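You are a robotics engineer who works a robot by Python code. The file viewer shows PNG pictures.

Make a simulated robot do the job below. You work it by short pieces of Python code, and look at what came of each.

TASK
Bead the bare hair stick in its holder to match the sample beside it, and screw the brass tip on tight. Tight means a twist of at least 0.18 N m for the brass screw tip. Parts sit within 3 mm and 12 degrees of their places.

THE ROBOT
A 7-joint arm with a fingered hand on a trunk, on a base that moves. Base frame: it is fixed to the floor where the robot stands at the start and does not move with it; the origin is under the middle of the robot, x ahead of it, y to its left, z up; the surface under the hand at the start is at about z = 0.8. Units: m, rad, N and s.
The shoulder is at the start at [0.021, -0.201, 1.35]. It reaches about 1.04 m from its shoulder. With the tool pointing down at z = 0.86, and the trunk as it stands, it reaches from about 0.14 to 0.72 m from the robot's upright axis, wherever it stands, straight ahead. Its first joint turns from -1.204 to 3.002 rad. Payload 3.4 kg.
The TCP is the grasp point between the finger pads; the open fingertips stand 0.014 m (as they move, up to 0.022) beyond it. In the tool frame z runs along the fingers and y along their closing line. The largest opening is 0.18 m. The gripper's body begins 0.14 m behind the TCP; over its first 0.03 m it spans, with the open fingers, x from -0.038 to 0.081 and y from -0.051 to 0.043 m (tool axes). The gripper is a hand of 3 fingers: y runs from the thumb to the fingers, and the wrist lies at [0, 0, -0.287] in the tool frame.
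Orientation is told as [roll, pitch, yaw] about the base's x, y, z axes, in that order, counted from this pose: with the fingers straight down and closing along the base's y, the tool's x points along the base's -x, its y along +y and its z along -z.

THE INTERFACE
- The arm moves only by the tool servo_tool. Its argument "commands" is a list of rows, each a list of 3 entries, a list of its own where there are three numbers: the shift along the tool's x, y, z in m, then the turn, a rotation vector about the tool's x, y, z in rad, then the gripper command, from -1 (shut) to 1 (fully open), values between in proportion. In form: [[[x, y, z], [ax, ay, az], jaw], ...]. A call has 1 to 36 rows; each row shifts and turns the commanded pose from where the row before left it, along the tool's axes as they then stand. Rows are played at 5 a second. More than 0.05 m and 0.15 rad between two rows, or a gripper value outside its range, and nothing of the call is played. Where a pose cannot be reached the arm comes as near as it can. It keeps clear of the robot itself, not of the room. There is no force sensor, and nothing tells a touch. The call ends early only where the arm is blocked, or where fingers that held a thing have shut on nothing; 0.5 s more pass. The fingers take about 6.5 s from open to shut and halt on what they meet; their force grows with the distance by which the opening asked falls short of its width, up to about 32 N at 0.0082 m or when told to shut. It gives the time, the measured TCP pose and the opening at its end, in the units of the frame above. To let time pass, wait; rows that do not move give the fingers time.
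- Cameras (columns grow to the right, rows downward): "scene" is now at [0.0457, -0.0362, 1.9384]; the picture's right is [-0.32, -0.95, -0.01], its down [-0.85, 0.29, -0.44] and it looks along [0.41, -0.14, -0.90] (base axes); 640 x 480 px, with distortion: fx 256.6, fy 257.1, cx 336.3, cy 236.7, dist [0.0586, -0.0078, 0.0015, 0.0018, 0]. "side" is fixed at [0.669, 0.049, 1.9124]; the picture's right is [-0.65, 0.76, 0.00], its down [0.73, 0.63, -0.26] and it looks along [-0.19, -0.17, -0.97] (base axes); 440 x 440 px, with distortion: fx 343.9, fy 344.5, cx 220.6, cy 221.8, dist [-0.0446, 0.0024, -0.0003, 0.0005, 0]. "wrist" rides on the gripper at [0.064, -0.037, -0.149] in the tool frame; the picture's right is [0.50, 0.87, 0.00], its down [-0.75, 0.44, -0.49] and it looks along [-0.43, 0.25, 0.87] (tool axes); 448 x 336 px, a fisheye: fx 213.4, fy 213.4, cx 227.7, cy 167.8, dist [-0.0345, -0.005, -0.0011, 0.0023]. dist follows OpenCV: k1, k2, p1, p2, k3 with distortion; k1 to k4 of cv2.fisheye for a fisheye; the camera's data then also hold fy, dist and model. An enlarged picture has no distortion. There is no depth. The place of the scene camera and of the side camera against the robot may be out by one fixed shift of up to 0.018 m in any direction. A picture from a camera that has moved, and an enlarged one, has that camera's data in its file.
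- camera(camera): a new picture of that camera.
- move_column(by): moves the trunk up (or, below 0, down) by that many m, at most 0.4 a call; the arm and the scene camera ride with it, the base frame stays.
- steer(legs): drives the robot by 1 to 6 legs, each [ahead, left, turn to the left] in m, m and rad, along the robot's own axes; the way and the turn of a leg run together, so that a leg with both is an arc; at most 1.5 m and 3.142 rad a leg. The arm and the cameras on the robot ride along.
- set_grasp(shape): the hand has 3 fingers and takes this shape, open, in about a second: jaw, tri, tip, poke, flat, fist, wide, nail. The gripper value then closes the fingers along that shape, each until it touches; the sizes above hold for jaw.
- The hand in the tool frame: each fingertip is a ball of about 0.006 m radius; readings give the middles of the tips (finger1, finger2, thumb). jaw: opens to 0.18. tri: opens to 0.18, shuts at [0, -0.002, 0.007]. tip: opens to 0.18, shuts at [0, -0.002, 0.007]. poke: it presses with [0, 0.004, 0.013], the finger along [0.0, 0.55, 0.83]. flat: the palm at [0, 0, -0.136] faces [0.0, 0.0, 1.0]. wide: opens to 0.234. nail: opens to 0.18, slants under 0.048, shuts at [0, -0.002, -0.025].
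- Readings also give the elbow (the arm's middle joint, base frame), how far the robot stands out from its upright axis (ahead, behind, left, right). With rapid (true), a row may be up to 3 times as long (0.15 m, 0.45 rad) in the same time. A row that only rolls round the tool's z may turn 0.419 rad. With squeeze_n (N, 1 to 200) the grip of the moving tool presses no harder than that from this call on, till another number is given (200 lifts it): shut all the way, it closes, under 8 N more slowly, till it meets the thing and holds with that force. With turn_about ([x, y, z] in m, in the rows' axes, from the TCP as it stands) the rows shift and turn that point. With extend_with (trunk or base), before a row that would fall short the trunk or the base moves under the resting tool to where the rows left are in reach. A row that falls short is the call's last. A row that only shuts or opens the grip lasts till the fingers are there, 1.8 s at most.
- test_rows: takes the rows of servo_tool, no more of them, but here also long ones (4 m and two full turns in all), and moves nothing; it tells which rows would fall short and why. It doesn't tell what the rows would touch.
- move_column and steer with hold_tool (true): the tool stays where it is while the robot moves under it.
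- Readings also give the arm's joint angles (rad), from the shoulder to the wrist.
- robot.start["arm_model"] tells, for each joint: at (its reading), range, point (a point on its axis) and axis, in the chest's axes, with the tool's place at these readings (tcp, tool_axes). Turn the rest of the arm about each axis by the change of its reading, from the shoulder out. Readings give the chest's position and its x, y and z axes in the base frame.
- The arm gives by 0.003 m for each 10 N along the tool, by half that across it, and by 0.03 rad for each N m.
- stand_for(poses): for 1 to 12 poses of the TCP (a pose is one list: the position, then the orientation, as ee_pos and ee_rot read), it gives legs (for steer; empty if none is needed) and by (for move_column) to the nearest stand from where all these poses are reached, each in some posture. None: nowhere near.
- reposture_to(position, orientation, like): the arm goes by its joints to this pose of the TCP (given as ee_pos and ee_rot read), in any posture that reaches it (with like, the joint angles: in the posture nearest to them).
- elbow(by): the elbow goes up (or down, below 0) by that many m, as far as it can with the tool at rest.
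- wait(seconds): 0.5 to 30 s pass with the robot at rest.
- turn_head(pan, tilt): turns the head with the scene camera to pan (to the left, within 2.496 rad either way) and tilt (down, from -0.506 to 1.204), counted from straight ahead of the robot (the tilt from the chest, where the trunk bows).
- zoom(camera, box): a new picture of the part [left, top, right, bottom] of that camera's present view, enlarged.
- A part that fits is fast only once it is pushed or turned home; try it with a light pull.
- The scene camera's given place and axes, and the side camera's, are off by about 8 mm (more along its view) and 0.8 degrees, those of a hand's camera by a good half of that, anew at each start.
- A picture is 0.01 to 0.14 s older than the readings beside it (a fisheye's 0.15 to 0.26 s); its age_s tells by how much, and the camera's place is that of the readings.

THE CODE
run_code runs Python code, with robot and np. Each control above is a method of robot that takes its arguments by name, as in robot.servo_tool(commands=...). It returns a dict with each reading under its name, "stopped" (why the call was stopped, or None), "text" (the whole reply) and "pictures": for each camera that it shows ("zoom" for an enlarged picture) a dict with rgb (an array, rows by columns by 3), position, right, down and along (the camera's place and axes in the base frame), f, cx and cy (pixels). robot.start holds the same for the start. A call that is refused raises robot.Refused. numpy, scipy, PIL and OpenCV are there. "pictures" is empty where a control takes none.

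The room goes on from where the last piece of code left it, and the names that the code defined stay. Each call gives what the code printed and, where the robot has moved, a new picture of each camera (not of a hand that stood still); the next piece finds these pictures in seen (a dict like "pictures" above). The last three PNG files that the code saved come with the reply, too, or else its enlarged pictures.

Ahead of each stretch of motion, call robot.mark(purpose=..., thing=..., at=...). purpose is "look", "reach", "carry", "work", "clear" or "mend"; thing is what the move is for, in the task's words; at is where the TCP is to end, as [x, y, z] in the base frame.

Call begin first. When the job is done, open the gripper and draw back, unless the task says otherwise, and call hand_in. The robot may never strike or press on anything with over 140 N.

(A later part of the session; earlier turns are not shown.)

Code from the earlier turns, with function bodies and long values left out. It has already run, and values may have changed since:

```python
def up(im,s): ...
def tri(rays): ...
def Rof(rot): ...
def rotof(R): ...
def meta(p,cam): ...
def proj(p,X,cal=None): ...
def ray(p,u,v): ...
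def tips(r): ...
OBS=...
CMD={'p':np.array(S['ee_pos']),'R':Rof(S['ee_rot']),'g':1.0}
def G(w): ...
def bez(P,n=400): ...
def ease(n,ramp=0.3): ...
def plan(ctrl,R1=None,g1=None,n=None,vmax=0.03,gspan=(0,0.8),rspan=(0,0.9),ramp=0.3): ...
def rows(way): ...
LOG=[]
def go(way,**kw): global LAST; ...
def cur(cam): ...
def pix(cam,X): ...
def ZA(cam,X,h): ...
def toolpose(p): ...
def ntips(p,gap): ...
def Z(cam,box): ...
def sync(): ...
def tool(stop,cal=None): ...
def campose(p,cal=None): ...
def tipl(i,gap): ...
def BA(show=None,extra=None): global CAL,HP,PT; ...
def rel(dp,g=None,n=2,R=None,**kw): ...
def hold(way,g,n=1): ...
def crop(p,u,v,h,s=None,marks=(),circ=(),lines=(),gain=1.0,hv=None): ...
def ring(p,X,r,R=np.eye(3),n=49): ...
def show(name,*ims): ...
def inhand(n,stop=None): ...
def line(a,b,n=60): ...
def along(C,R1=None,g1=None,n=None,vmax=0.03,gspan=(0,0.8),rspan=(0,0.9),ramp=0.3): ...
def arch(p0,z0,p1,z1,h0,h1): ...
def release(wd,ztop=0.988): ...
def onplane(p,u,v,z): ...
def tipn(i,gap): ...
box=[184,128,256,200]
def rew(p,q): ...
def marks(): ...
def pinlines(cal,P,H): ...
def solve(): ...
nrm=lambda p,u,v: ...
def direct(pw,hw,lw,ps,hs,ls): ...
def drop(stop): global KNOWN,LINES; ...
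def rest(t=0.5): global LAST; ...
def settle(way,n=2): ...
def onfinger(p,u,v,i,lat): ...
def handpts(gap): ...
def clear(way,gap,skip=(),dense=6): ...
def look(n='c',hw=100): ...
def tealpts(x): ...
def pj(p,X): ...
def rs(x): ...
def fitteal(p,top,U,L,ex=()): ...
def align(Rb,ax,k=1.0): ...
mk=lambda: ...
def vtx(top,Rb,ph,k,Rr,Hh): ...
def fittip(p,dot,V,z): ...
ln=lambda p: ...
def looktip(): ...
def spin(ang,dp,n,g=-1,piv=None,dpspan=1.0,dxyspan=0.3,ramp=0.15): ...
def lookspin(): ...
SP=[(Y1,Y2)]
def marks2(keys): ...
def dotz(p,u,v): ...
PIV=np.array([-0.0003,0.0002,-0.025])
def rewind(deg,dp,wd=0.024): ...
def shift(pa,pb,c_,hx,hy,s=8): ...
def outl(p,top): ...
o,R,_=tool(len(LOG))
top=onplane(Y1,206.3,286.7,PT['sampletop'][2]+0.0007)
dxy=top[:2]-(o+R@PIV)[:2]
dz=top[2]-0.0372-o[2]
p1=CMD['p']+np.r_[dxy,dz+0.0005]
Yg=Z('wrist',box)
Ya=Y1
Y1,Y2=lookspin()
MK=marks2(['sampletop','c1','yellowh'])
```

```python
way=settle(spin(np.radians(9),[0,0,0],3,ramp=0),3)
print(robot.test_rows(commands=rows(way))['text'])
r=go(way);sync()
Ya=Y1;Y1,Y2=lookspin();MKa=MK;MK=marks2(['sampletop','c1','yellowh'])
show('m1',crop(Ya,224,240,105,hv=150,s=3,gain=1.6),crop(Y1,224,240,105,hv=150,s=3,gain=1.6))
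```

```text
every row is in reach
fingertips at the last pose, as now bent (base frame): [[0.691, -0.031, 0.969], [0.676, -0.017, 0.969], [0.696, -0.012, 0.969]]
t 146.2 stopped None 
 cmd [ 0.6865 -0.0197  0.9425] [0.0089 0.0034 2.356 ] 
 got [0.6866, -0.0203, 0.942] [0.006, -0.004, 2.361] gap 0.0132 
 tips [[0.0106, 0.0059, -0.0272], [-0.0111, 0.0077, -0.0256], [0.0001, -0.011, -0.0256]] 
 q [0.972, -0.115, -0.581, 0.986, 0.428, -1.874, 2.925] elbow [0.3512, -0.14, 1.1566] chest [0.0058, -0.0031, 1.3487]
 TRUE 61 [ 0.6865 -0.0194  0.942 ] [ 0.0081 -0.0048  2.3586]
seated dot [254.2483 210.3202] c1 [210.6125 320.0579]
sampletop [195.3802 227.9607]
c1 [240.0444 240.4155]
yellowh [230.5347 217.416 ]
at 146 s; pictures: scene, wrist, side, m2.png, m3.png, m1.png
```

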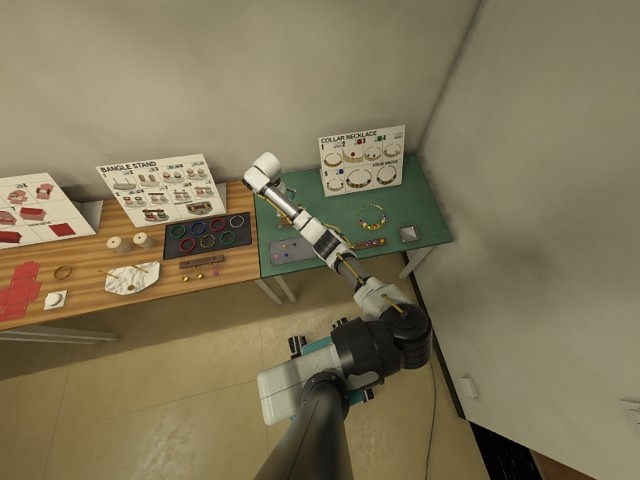

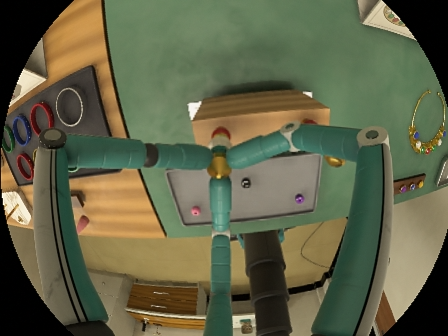

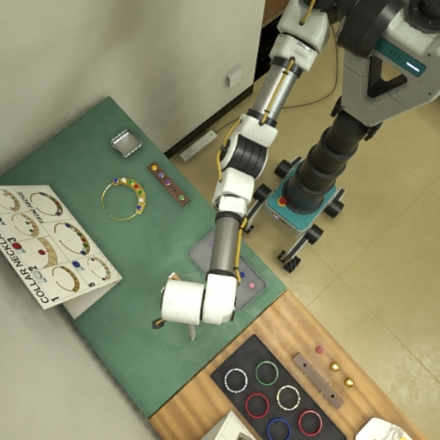

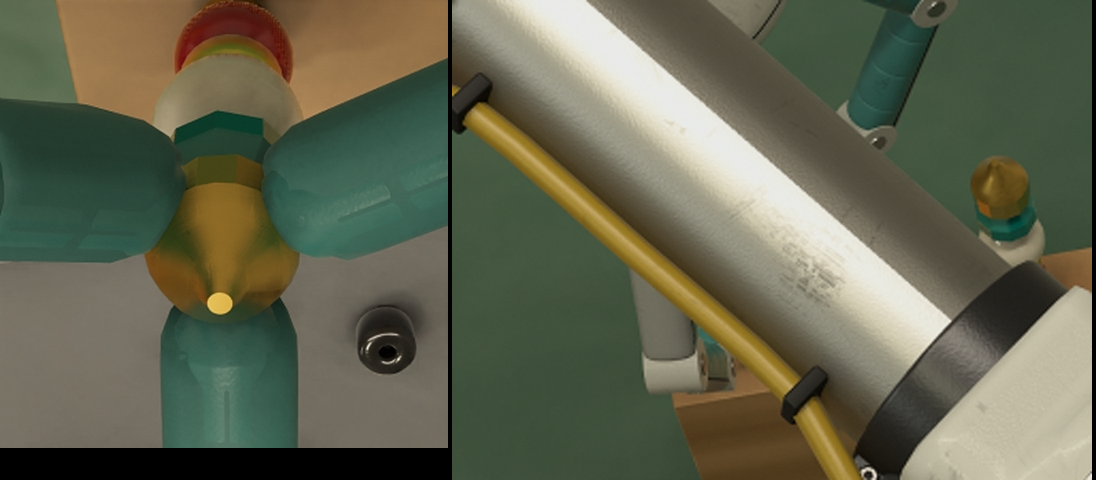

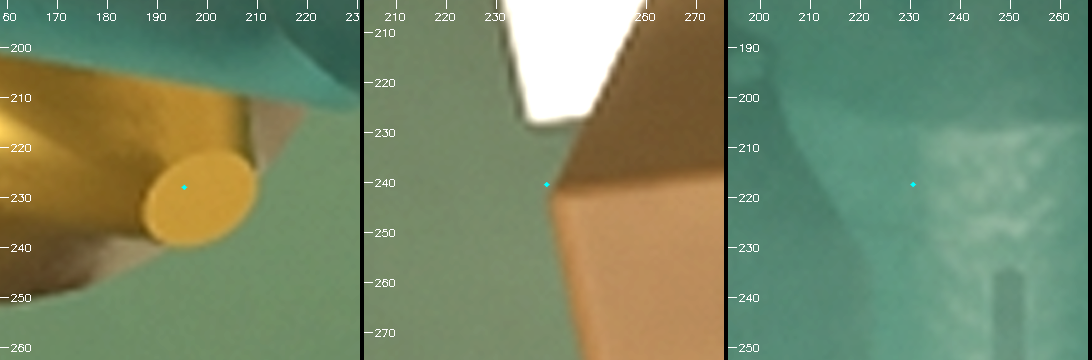

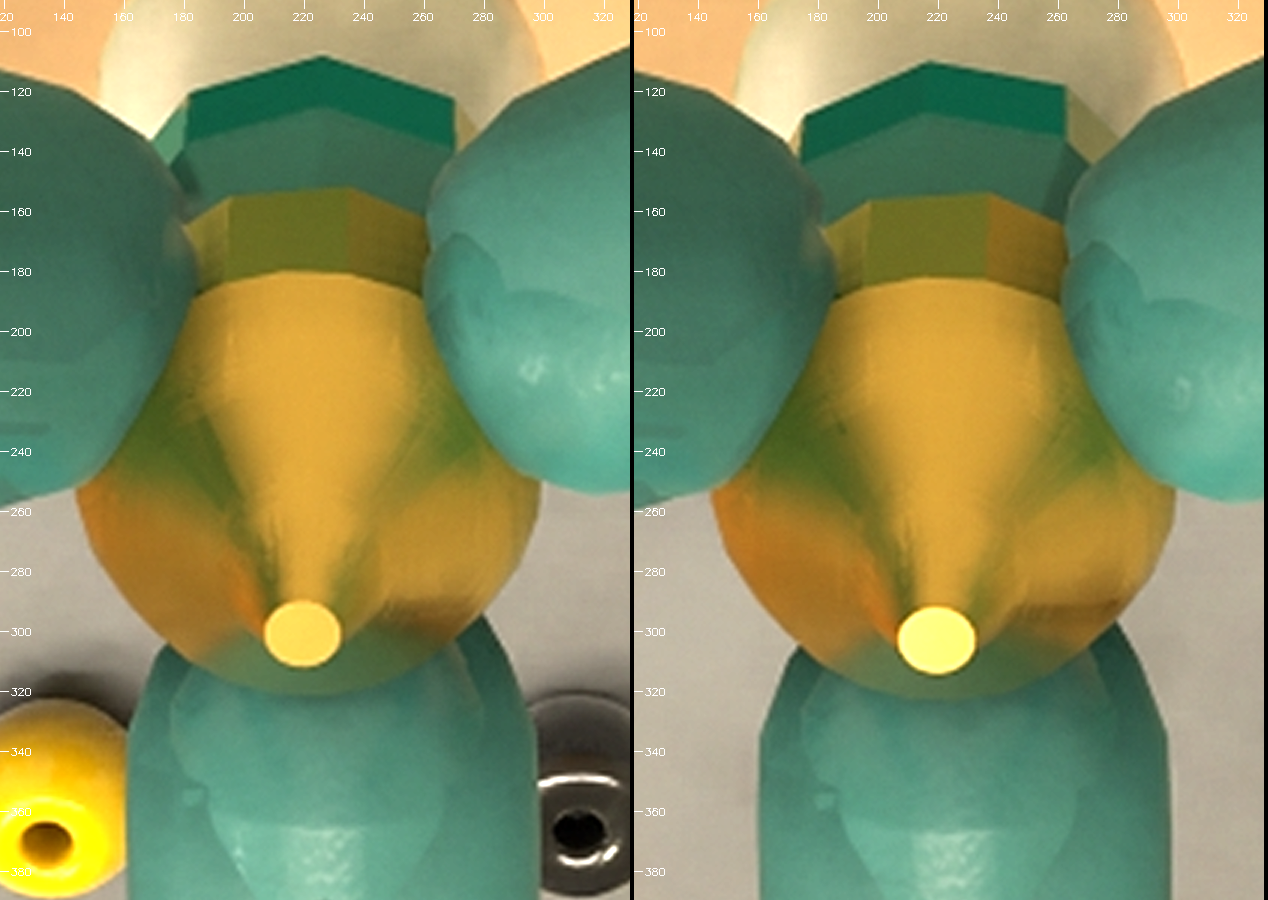

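```python
OBS['sampletop']+=[(MKa[0],207.5,222,1.5),(MK[0],198.7,230.3,1.5)];OBS['c1']+=[(MKa[1],237.5,240.3,1.5),(MK[1],240.3,242,1.5)];OBS['yellowh']+=[(MKa[2],230.7,217.5,1.5)];OBS['blackh']+=[(Y1,386,352,2.5)]
solve();print('dot over sample (mm), miss',dotz(Ya,219.7,300.7),dotz(Y1,219.7,303))
o,R,_=tool(len(LOG));print('tool',o,rotof(R))
dxy=PT['pintop'][:2]-o[:2]+[0.0005,0.0005];print(dxy)
way=rewind(304,np.r_[dxy,0.9428-o[2]])
if clear(way,0.024,skip=('pin',))>0.004:
    r=go(settle(way,3));sync();Y1,Y2=lookspin();MK=marks2(['sampletop','c1','yellowh'])
    st=PT['sampletop'];mt=np.r_[PT['pintop'][:2],st[2]]
    show('m2',crop(Y2,*proj(Y2,mt-[0,0,.04]),65,hv=100,s=4,gain=1.3,lines=outl(Y2,mt)),crop(Y2,*proj(Y2,st-[0,0,.04]),62,hv=100,s=4,gain=1.3,lines=outl(Y2,st)))
```

```text
cost 127.02176612613466 771
wrist [ 0.0052  0.0047  0.0073 -0.0014 -0.0008  0.0005]
('t', 61) [ 0.0001  0.0001 -0.0003 -0.0002  0.0001  0.0001]
pintop [ 0.6858 -0.0185  0.966 ] [(-1.5, -0.8), (0.1, 0.3), (0.1, 0.1), (-0.3, 0.2), (0.5, -0.8), (-0.5, 0.4)]
lines [-0.1  0.  -0.8 -0.4  0.5 -0.  -0.8 -0.4 -0.1  0.6  0.2  0.5 -0.2 -0.2  0.3  0.7 -0.2 -0.4  0.4  0.6 -0.6 -0.2 -0.2]
dot over sample (mm), miss (np.float64(-0.9), 0.27) (np.float64(-1.18), 0.32)
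tool [ 0.6866 -0.0194  0.9417] [ 0.0083 -0.0047  2.3588]
[-0.0003  0.0014]
clearance mm {'holder': 55.2, 'pin': 7.9, 'sample': 7.4, 'black': 169.7, 'blue': 189.4, 'yellow': 167.5, 'pink': 194.5, 'purple': 208.4}
t 151.4 stopped None 
 cmd [ 0.6862 -0.018   0.9431] [0.     0.     1.3812] 
 got [0.686, -0.0179, 0.9436] [-0.003, 0.001, 1.382] gap 0.0233 
 tips [[0.0155, 0.0089, -0.0252], [-0.016, 0.0086, -0.0251], [-0.0002, -0.0177, -0.0247]] 
 q [1.267, 0.18, -1.354, 1.134, 1.223, -1.581, -2.035] elbow [0.3902, -0.237, 1.2382] chest [0.0067, -0.0035, 1.3482]
 TRUE 62 [ 0.6869 -0.0161  0.9419] [-0.0042 -0.0005  1.3826]
seated dot [267.7203 211.042 ] c1 [224.3722 320.7851]
sampletop [195.2544 263.91  ]
c1 [228.9794 231.9706]
yellowh [211.6549 225.7643]
at 151 s; pictures: scene, wrist, side, m1.png, m3.png, m2.png
```

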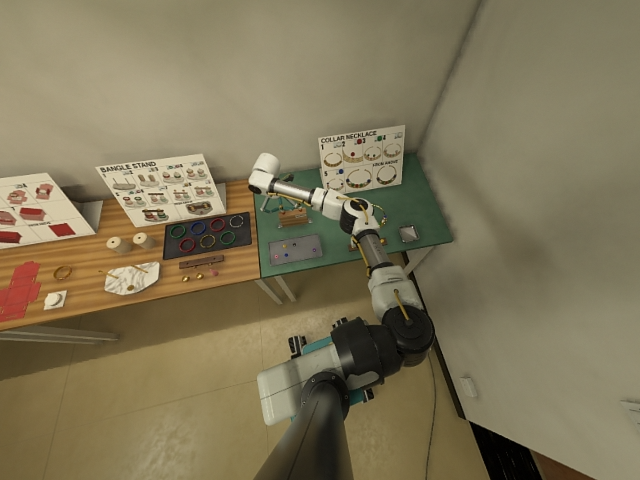

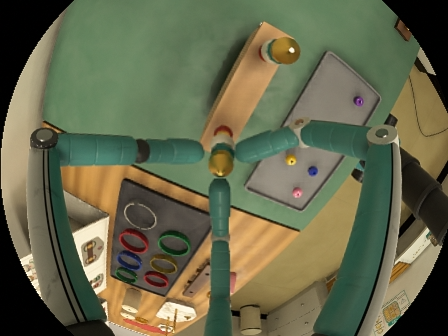

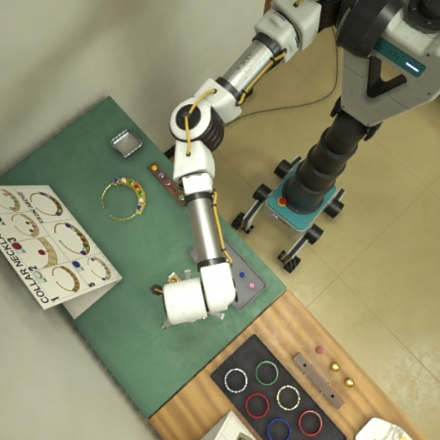

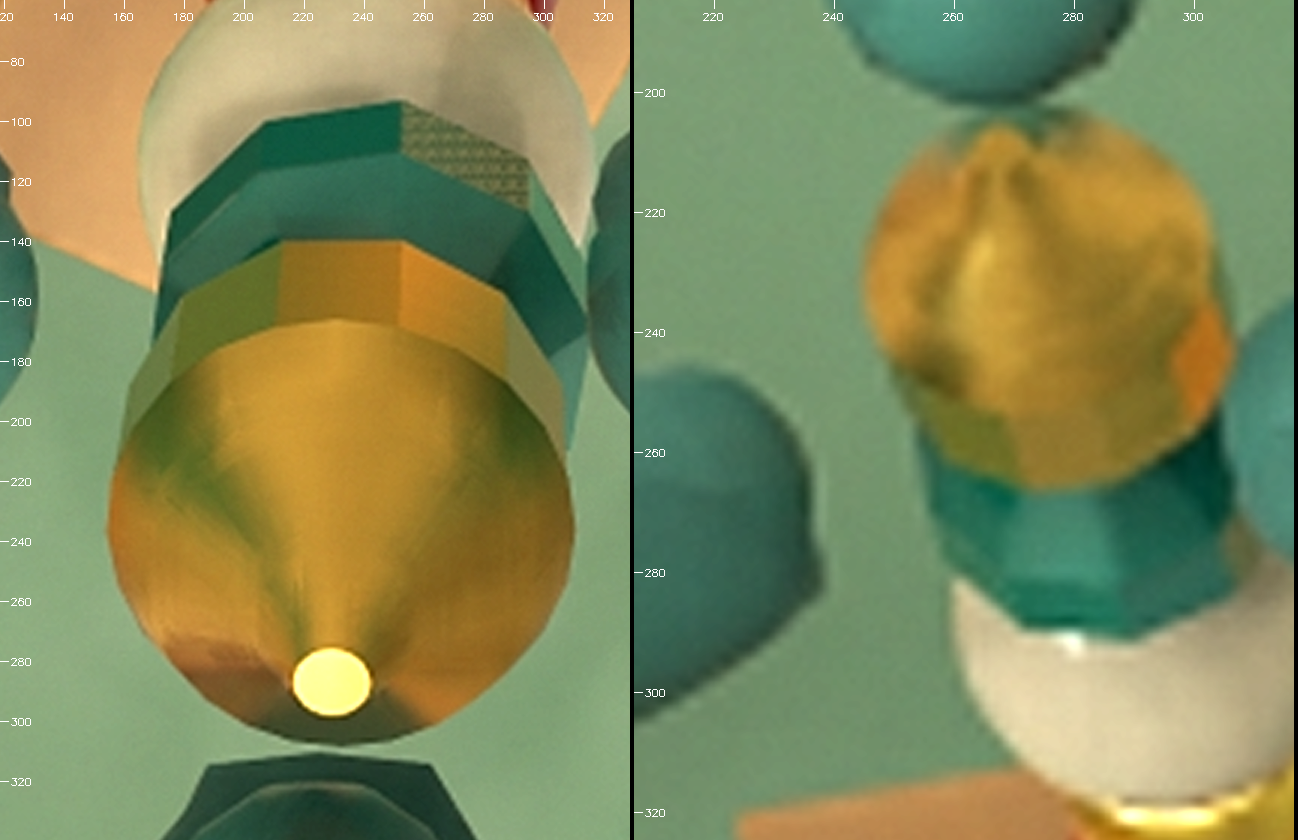

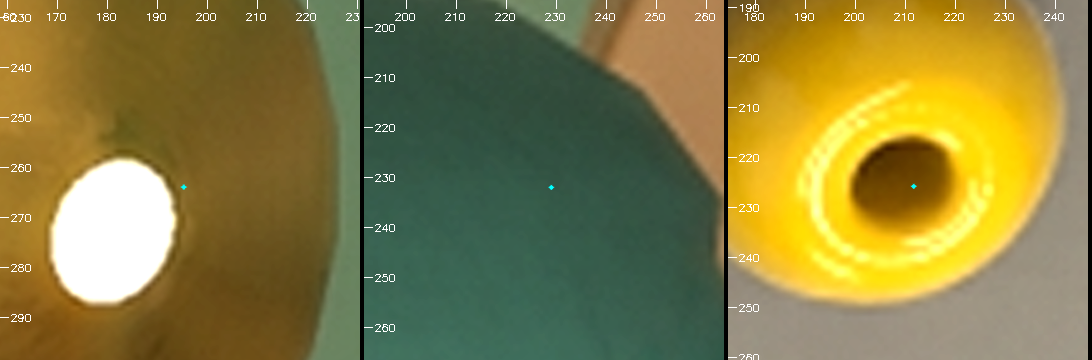

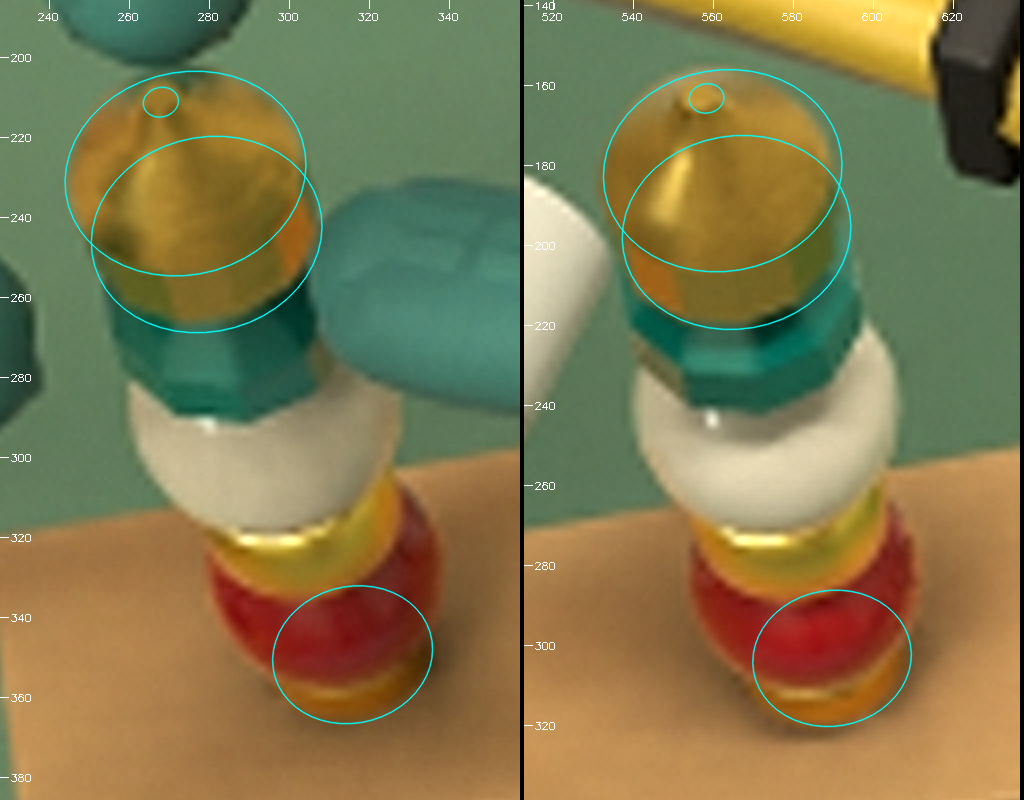

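```python
OBS['sampletop']+=[(MK[0],181.3,272.7,1.5)];OBS['yellowh']+=[(MK[2],209.7,225.7,1.5)]
solve();o,R,_=tool(len(LOG));print('tool',o,rotof(R),dotz(Y1,229,286.7))
top=onplane(Y1,229,286.7,PT['sampletop'][2]-0.0002);print('top',top,'in tool',R.T@(top-o))
dxy=top[:2]-(o+R@PIV)[:2];dz=top[2]-0.0372-o[2];print(dxy,dz)
assert np.abs(np.r_[dxy,dz]).max()<0.003
p1=CMD['p']+np.r_[dxy,dz+0.0005]
r=go([(p1,CMD['R'],G(0.02)),(p1,CMD['R'],-1),(p1-[0,0,.001],CMD['R'],-1)],squeeze_n=18)
sync();Yg=Z('wrist',box)
r=go(settle(spin(np.radians(105),[0,0,-0.0002],15,ramp=0.15),3));sync()
Y1,Y2=lookspin()
show('m3',crop(Yg,224,240,105,hv=150,s=3,gain=1.6),crop(Y1,224,240,105,hv=150,s=3,gain=1.6))
```

```text
cost 129.2701493326217 781
wrist [ 0.0052  0.0046  0.0073 -0.0017 -0.001   0.0005]
('t', 62) [-0.0005 -0.0009  0.0006  0.0009 -0.0009 -0.0015]
pintop [ 0.6858 -0.0184  0.9661] [(-1.5, -0.8), (0.1, 0.2), (0.1, 0.0), (-0.3, 0.2), (0.5, -0.8), (-0.5, 0.4)]
lines [-0.1 -0.  -0.8 -0.4  0.5  0.  -0.8 -0.4 -0.1  0.6  0.2  0.6 -0.2 -0.2  0.3  0.7 -0.2 -0.4  0.4  0.6 -0.6 -0.1 -0.2]
tool [ 0.6864 -0.0169  0.9425] [-0.0049 -0.0015  1.381 ] (np.float64(0.73), 0.07)
top [ 0.6857 -0.0178  0.9794] in tool [ 0.001   0.0004 -0.0369]
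[-0.0005 -0.0012] -0.0003191095480989947
t 154.1 stopped None 
 cmd [ 0.6865 -0.0173  0.9411] [-0.0042 -0.0005  1.3826] 
 got [0.6857, -0.0206, 0.943] [-0.003, 0.001, 1.382] gap 0.0123 
 tips [[0.0116, 0.0079, -0.0265], [-0.009, 0.0063, -0.0262], [-0.0001, -0.0113, -0.0262]] 
 q [1.267, 0.185, -1.353, 1.141, 1.223, -1.583, -2.032] elbow [0.3894, -0.2398, 1.2375] chest [0.0069, -0.0036, 1.3482]
 TRUE 63 [ 0.6856 -0.0181  0.9424] [-0.0005  0.0006  1.3822]
t 157.8 stopped None 
 cmd [ 0.6851 -0.0178  0.9422] [-0.0004 -0.0007 -0.4504] 
 got [0.6885, -0.0192, 0.944] [0.0, -0.004, -0.448] gap 0.0123 
 tips [[0.0099, 0.0072, -0.0258], [-0.009, 0.0063, -0.0262], [0.0, -0.0116, -0.0271]] 
 q [1.169, 0.141, -1.162, 1.122, 1.049, -1.684, -0.255] elbow [0.3781, -0.2276, 1.2083] chest [0.0072, -0.0036, 1.3487]
 TRUE 64 [ 0.6853 -0.0191  0.943 ] [-0.0001 -0.0047 -0.45  ]
seated dot [268.0247 212.3917] c1 [224.6347 321.9612]
at 158 s; pictures: scene, wrist, side, m1.png, m2.png, m3.png
```

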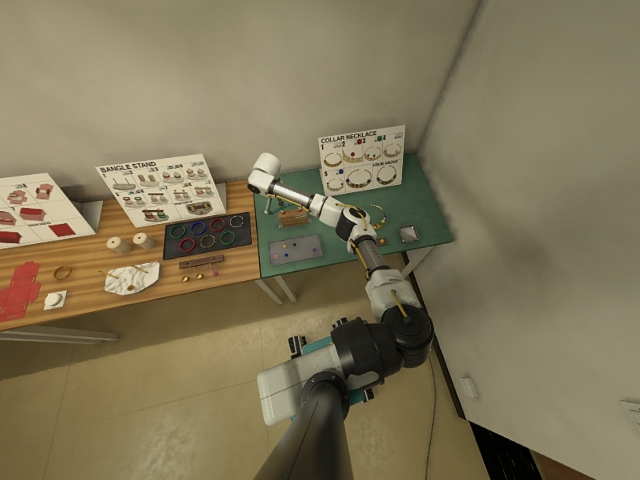

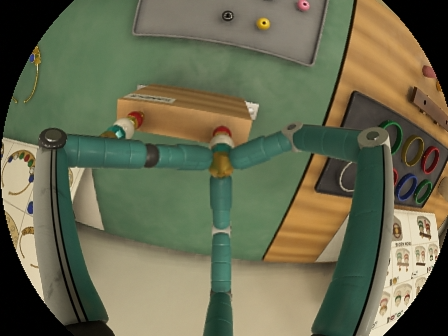

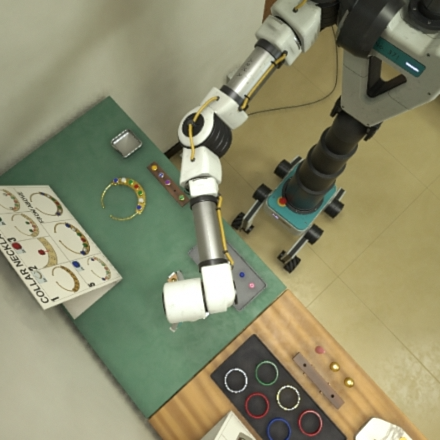

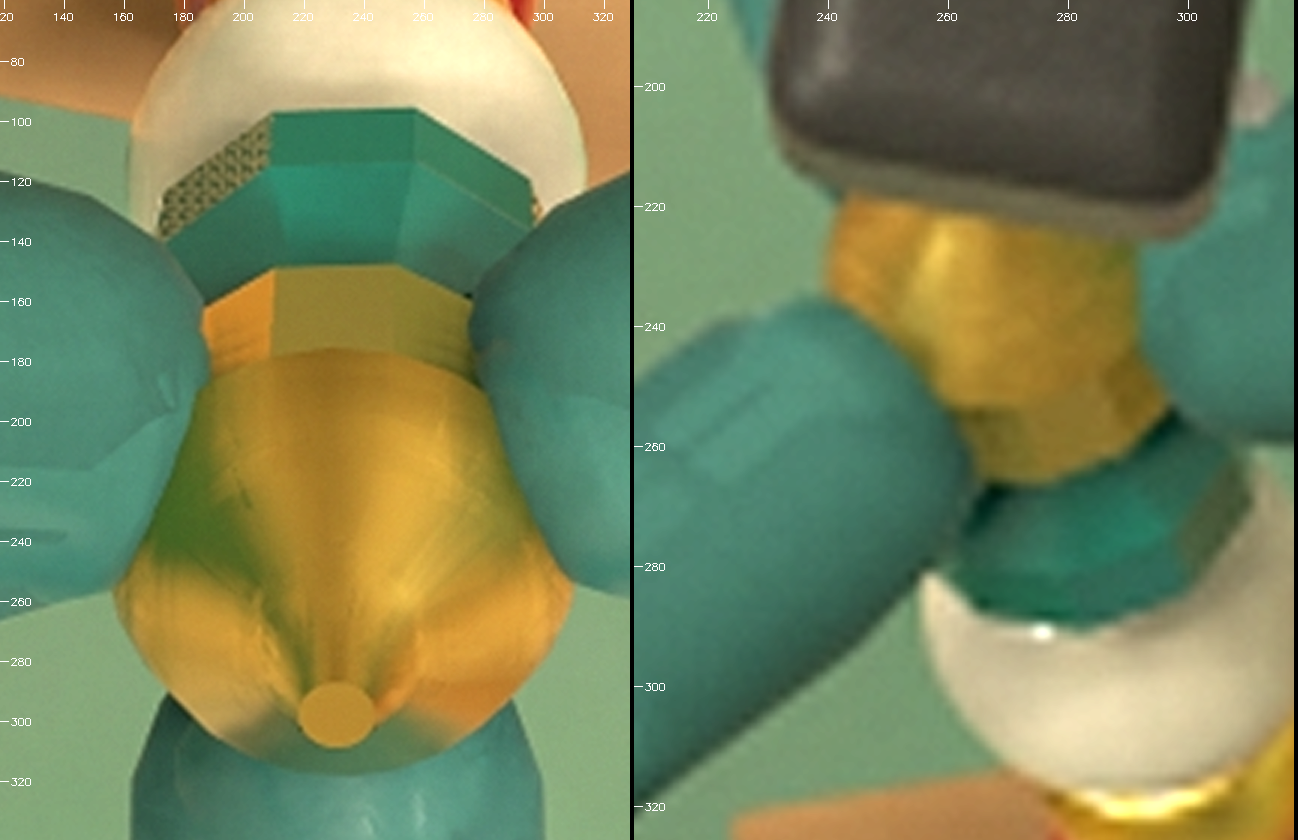

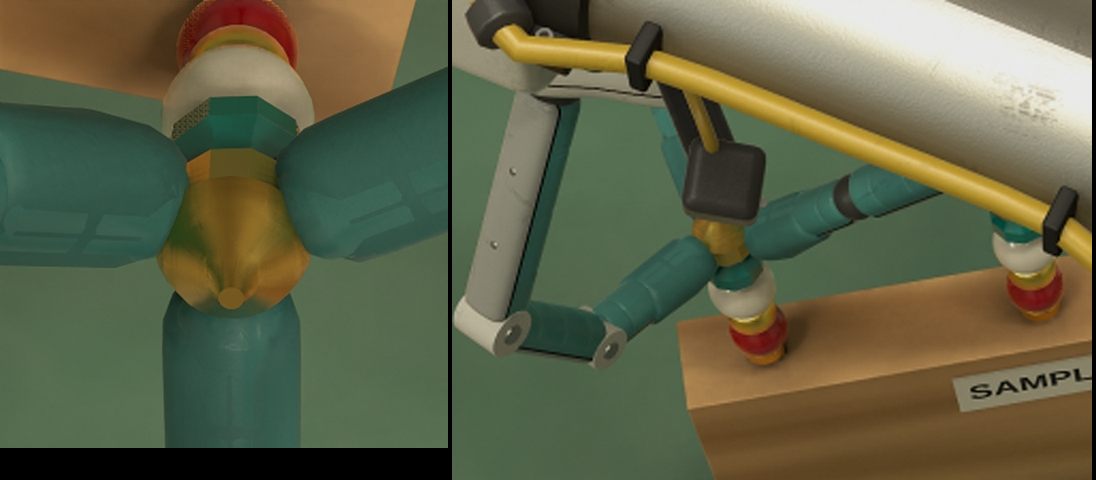

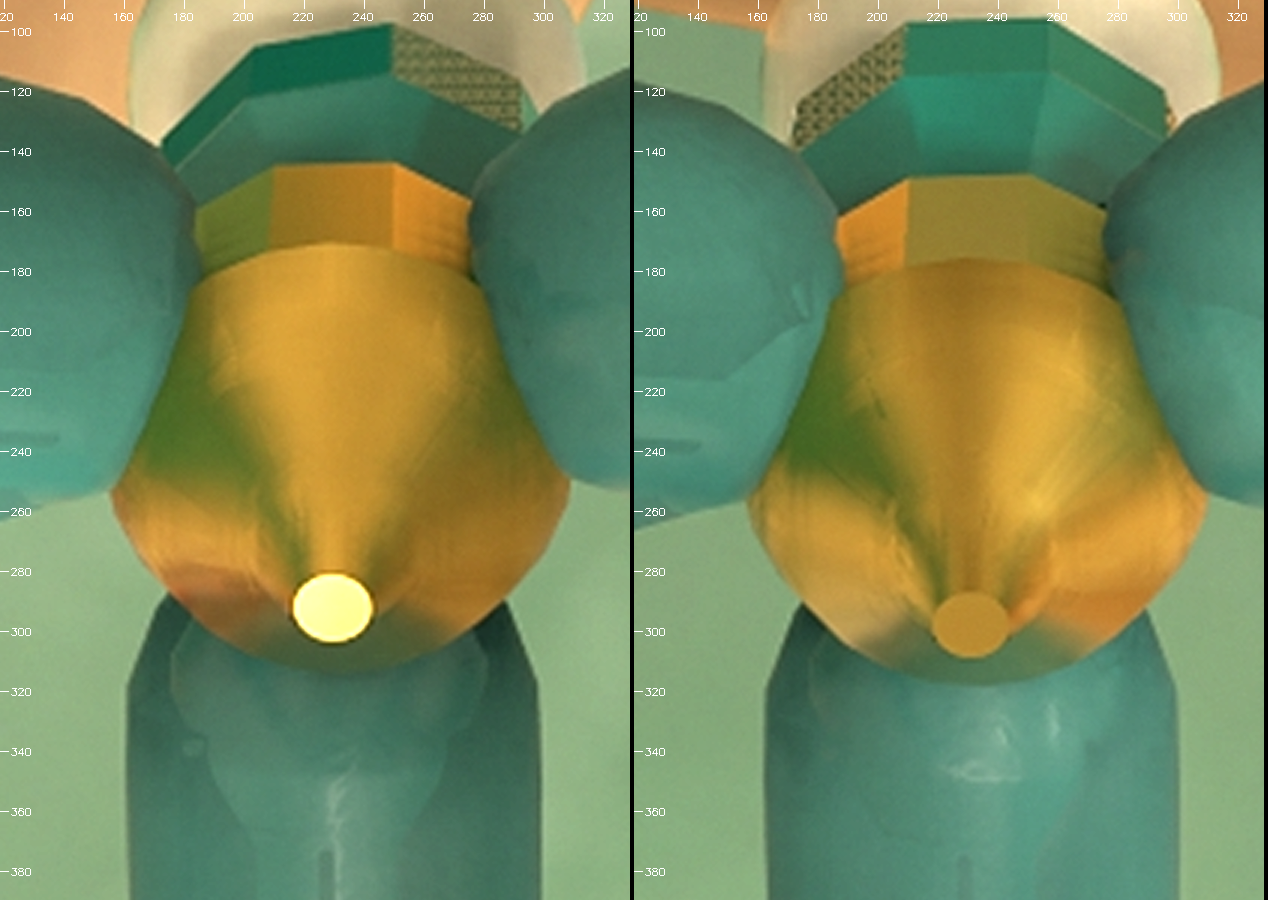

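```python
r=go(settle(spin(np.radians(105),[-0.0003,-0.0009,-0.0002],15,ramp=0.15),3));sync()
Ya=Y1;Y1,Y2=lookspin()
show('m3',crop(Ya,224,240,105,hv=150,s=3,gain=1.6),crop(Y1,224,240,105,hv=150,s=3,gain=1.6))
```

```text
t 161.5 stopped None 
 cmd [ 0.6854 -0.0196  0.9428] [ 0.0046  0.0011 -2.2825] 
 got [0.6853, -0.019, 0.9428] [0.004, 0.004, -2.286] gap 0.0119 
 tips [[0.011, 0.0083, -0.0258], [-0.0077, 0.0069, -0.026], [0.0006, -0.0108, -0.0272]] 
 q [1.049, 0.044, -0.892, 1.086, 0.777, -1.799, 1.47] elbow [0.3665, -0.1918, 1.1728] chest [0.0052, -0.0036, 1.3486]
 TRUE 65 [ 0.6848 -0.0201  0.943 ] [ 0.003   0.002  -2.2866]
seated dot [268.2545 209.8911] c1 [224.8657 319.7805]
at 162 s; pictures: scene, wrist, side, m1.png, m2.png, m3.png
```

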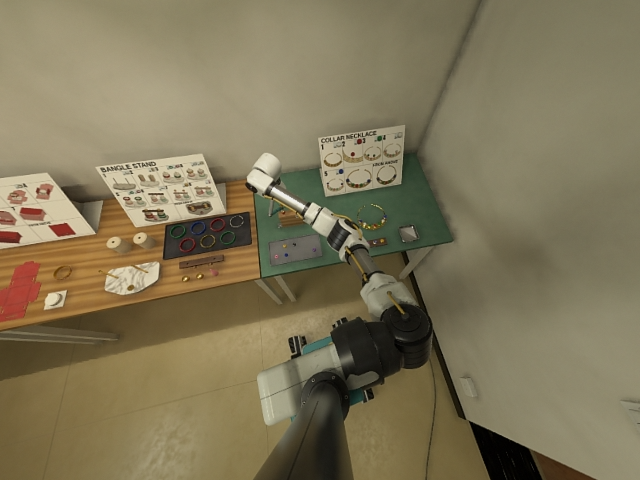

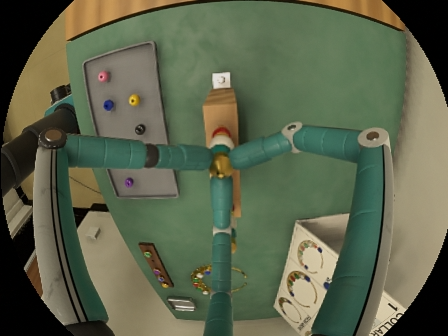

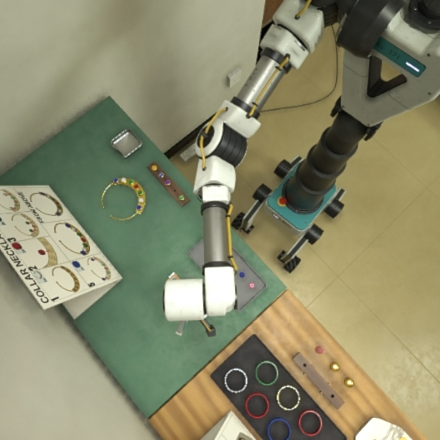

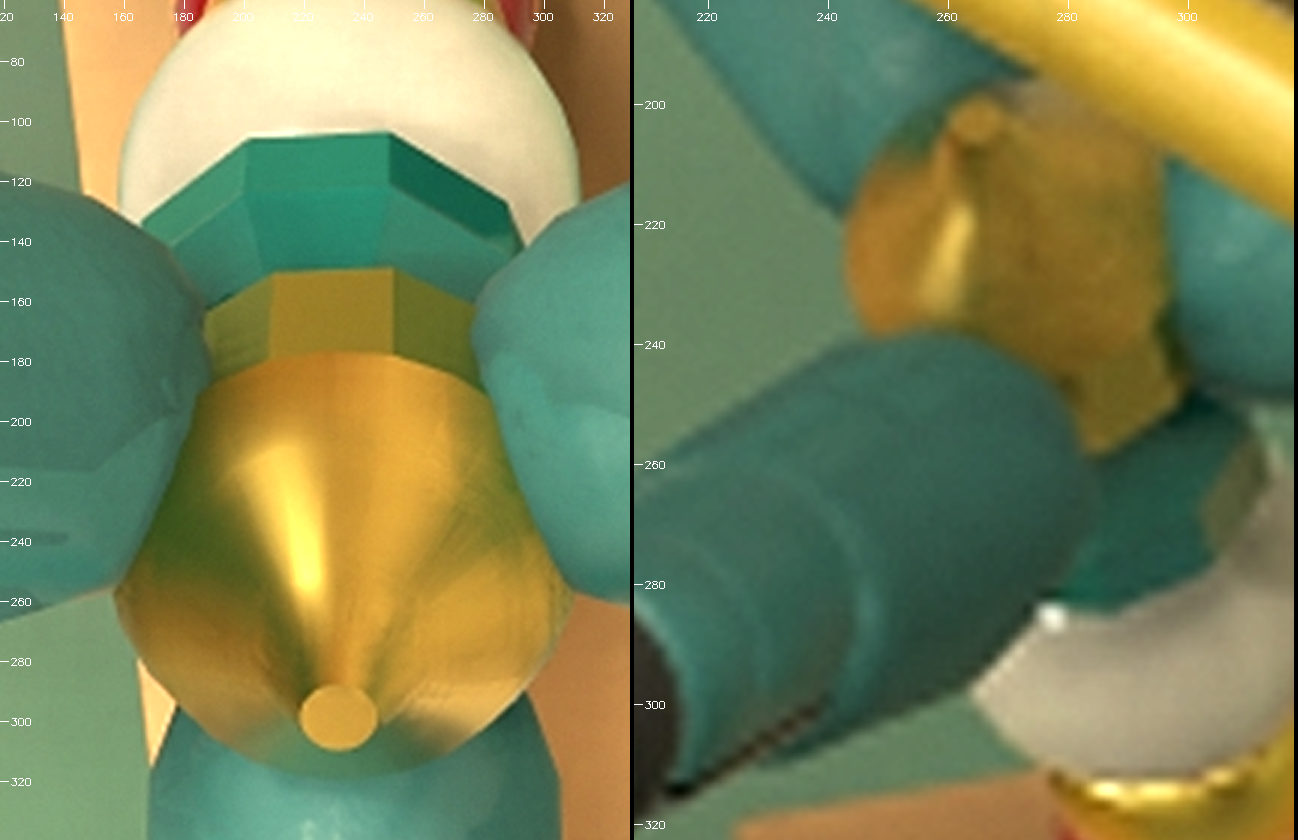

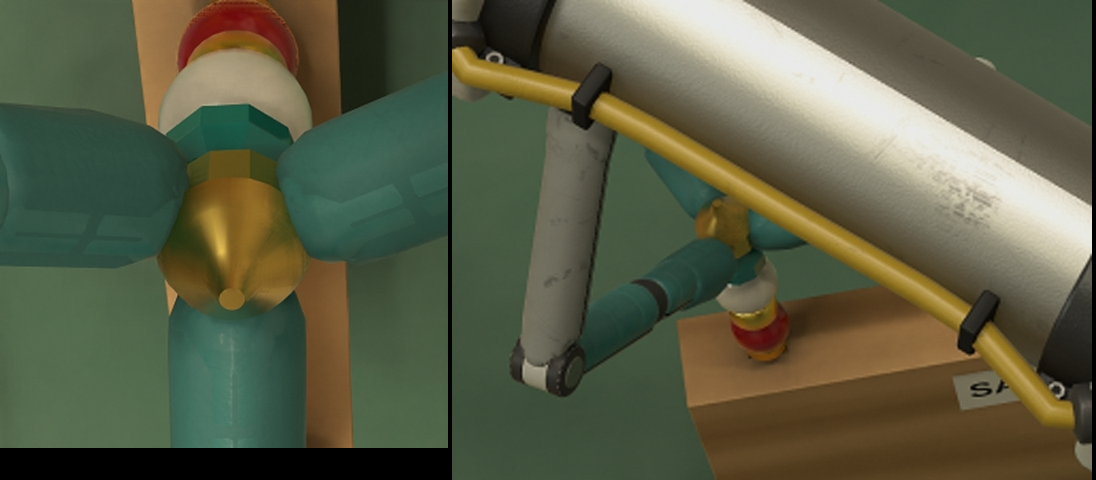

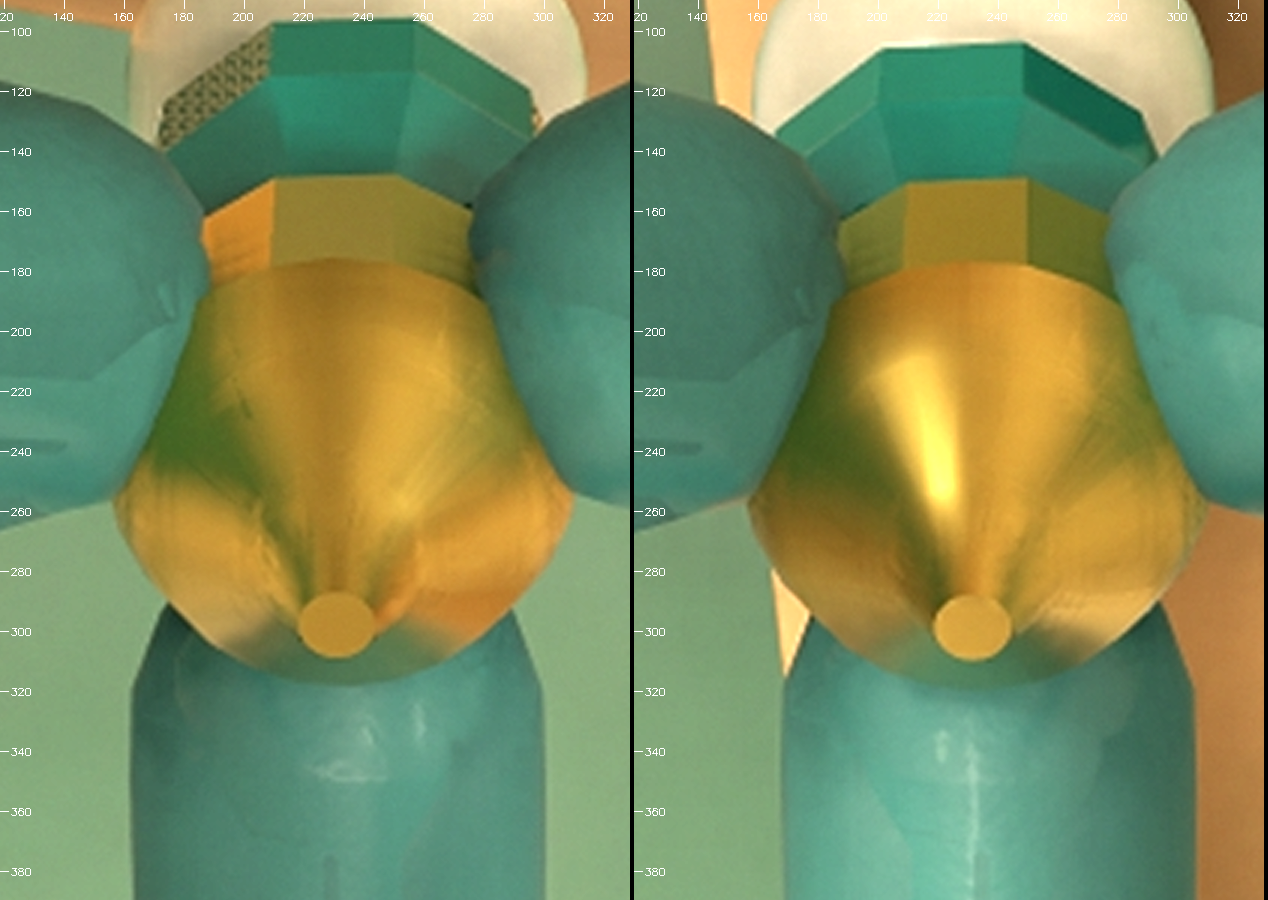

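```python
MK=marks2(['c1','c4','yellowh','blueh'])
show('m1',crop(Y2,*proj(Y2,mt-[0,0,.04]),65,hv=100,s=4,gain=1.3,lines=outl(Y2,mt)))
```

```text
c1 [217.249  241.2363]
c4 [233.7498 243.8544]
yellowh [258.6619 251.3468]
blueh [265.7646 253.02  ]
at 162 s; pictures: m3.png, m1.png
```

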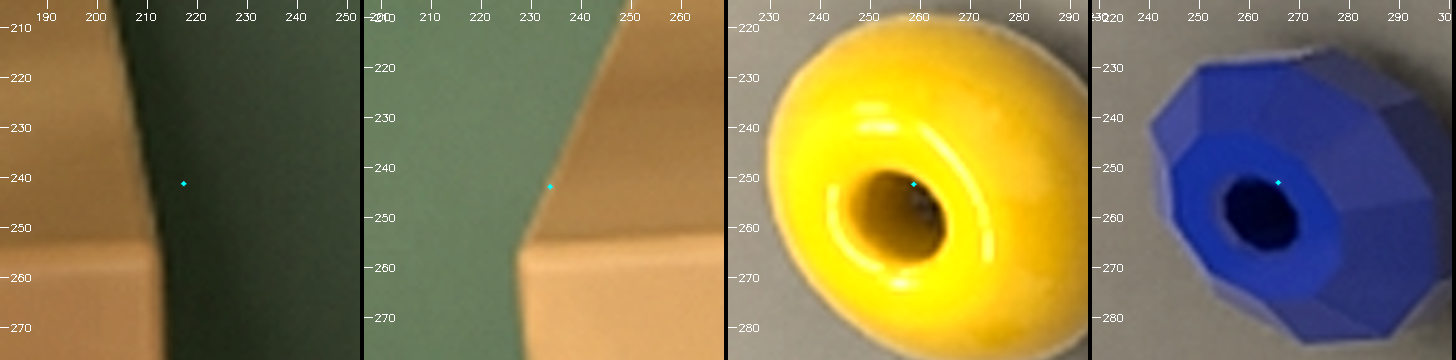

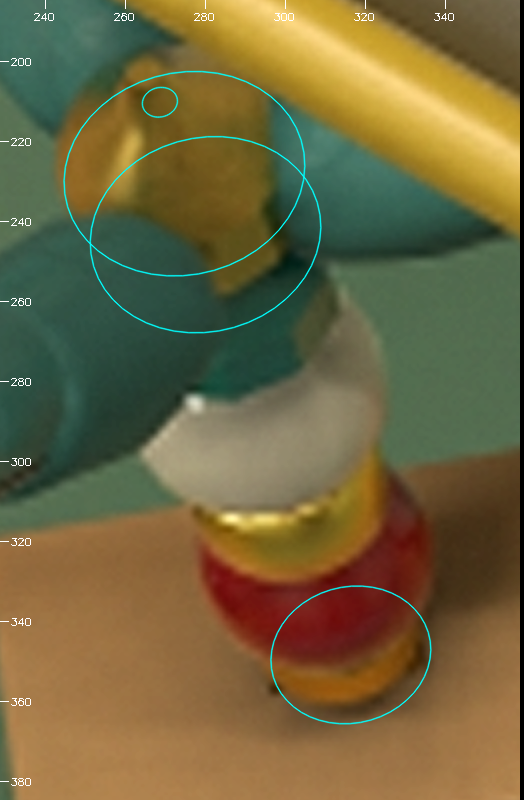

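```python
OBS['c1']+=[(MK[0],213.5,254,1.5),(Y2,224,320)];OBS['c4']+=[(MK[1],226.5,255,1.5)];OBS['yellowh']+=[(MK[2],255.5,258,1.5)];OBS['blueh']+=[(MK[3],261.5,259.5,1.5)]
solve();o,R,_=tool(len(LOG));print('tool',o,rotof(R))
top,e_=tri([ray(Y1,231.7,298.5),ray(Y2,264.7,202.7)]);mt=np.r_[PT['pintop'][:2],PT['sampletop'][2]];print((top-mt)*1000,e_,'in tool',R.T@(top-o))
for a_,b_,u,v in [(SP[-3][0],SP[-3][1],(229,286.7),(267.7,208.7))]+[(a_,b_,u,v) for a_,b_ in SP for s,u,v in ((52,(221.5,307),(268,207.5)),(56,(206.3,286.7),(267.7,207.4)),(58,(221.7,295.3),(266.3,208.3)),(59,(219.5,294.3),(262.3,209.5))) if a_['stop']==s]:
    t_,e_=tri([ray(a_,*u),ray(b_,*v)]);print(a_['stop'],(t_-mt)*1000,e_[0]*2000)
```

```text
cost 132.50334366006683 800
wrist [ 0.0052  0.0046  0.0073 -0.0016 -0.0008  0.0008]
('t', 65) [ 0.0008  0.001  -0.0009  0.0002 -0.0008 -0.0003]
('s', 65) [ 0.     -0.0002 -0.    ]
pintop [ 0.6858 -0.0185  0.9661] [(-1.5, -0.9), (0.1, 0.3), (0.0, 0.1), (-0.3, 0.2), (0.5, -0.7), (-0.5, 0.4)]
lines [-0.1  0.  -0.8 -0.4  0.5  0.  -0.8 -0.4 -0.1  0.7  0.2  0.6 -0.2 -0.1  0.3  0.7 -0.2 -0.4  0.5  0.6 -0.6 -0.1 -0.2]
tool [ 0.6856 -0.0191  0.9421] [ 0.0035  0.0027 -2.287 ]
[1.0499 0.1739 2.2047] [6.214766926419213e-05, 6.214766926417031e-05] in tool [ 0.0015  0.0005 -0.0398]
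62 [ 0.0951 -0.1758  0.9791] 0.044718060126958295
52 [-0.2007 -0.4722  2.1099] 0.21218974403790242
56 [ 0.2847 -0.4157  1.4105] 0.24131749281222115
58 [-0.2043  0.2746  1.2384] 0.36935691552143207
59 [-0.1889  1.1373  1.3996] 0.145809558891593
at 162 s; pictures: none, as the robot has not moved
```

```python
r=go(settle(spin(np.radians(85),[-0.0009,-0.0002,-0.0017],13,ramp=0.15,piv=np.array([.001,.0005,-.025]),dpspan=0.6),3));sync()
Ya=Y1;Y1,Y2=lookspin();MK=marks2(['sampletop','c1','yellowh'])
show('m1',crop(Ya,224,240,105,hv=150,s=3,gain=1.6),crop(Y1,224,240,105,hv=150,s=3,gain=1.6))
```

```text
t 164.8 stopped None 
 cmd [ 0.6845 -0.0189  0.9413] [-0.0017  0.0031  2.513 ] 
 got [0.6846, -0.0192, 0.9418] [-0.002, 0.001, 2.518] gap 0.0116 
 tips [[0.011, 0.0083, -0.0258], [-0.0077, 0.0069, -0.026], [-0.0003, -0.0104, -0.026]] 
 q [0.967, -0.086, -0.628, 1.03, 0.478, -1.871, 2.805] elbow [0.349, -0.1484, 1.1532] chest [0.0053, -0.0023, 1.3489]
 TRUE 66 [ 0.6849 -0.0185  0.9408] [-0.0025  0.0016  2.5153]
seated dot [269.9004 210.7666] c1 [226.2206 320.4585]
sampletop [197.792  218.0432]
c1 [238.5294 237.5134]
yellowh [228.4397 217.2256]
at 165 s; pictures: scene, wrist, side, m2.png, m3.png, m1.png
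```

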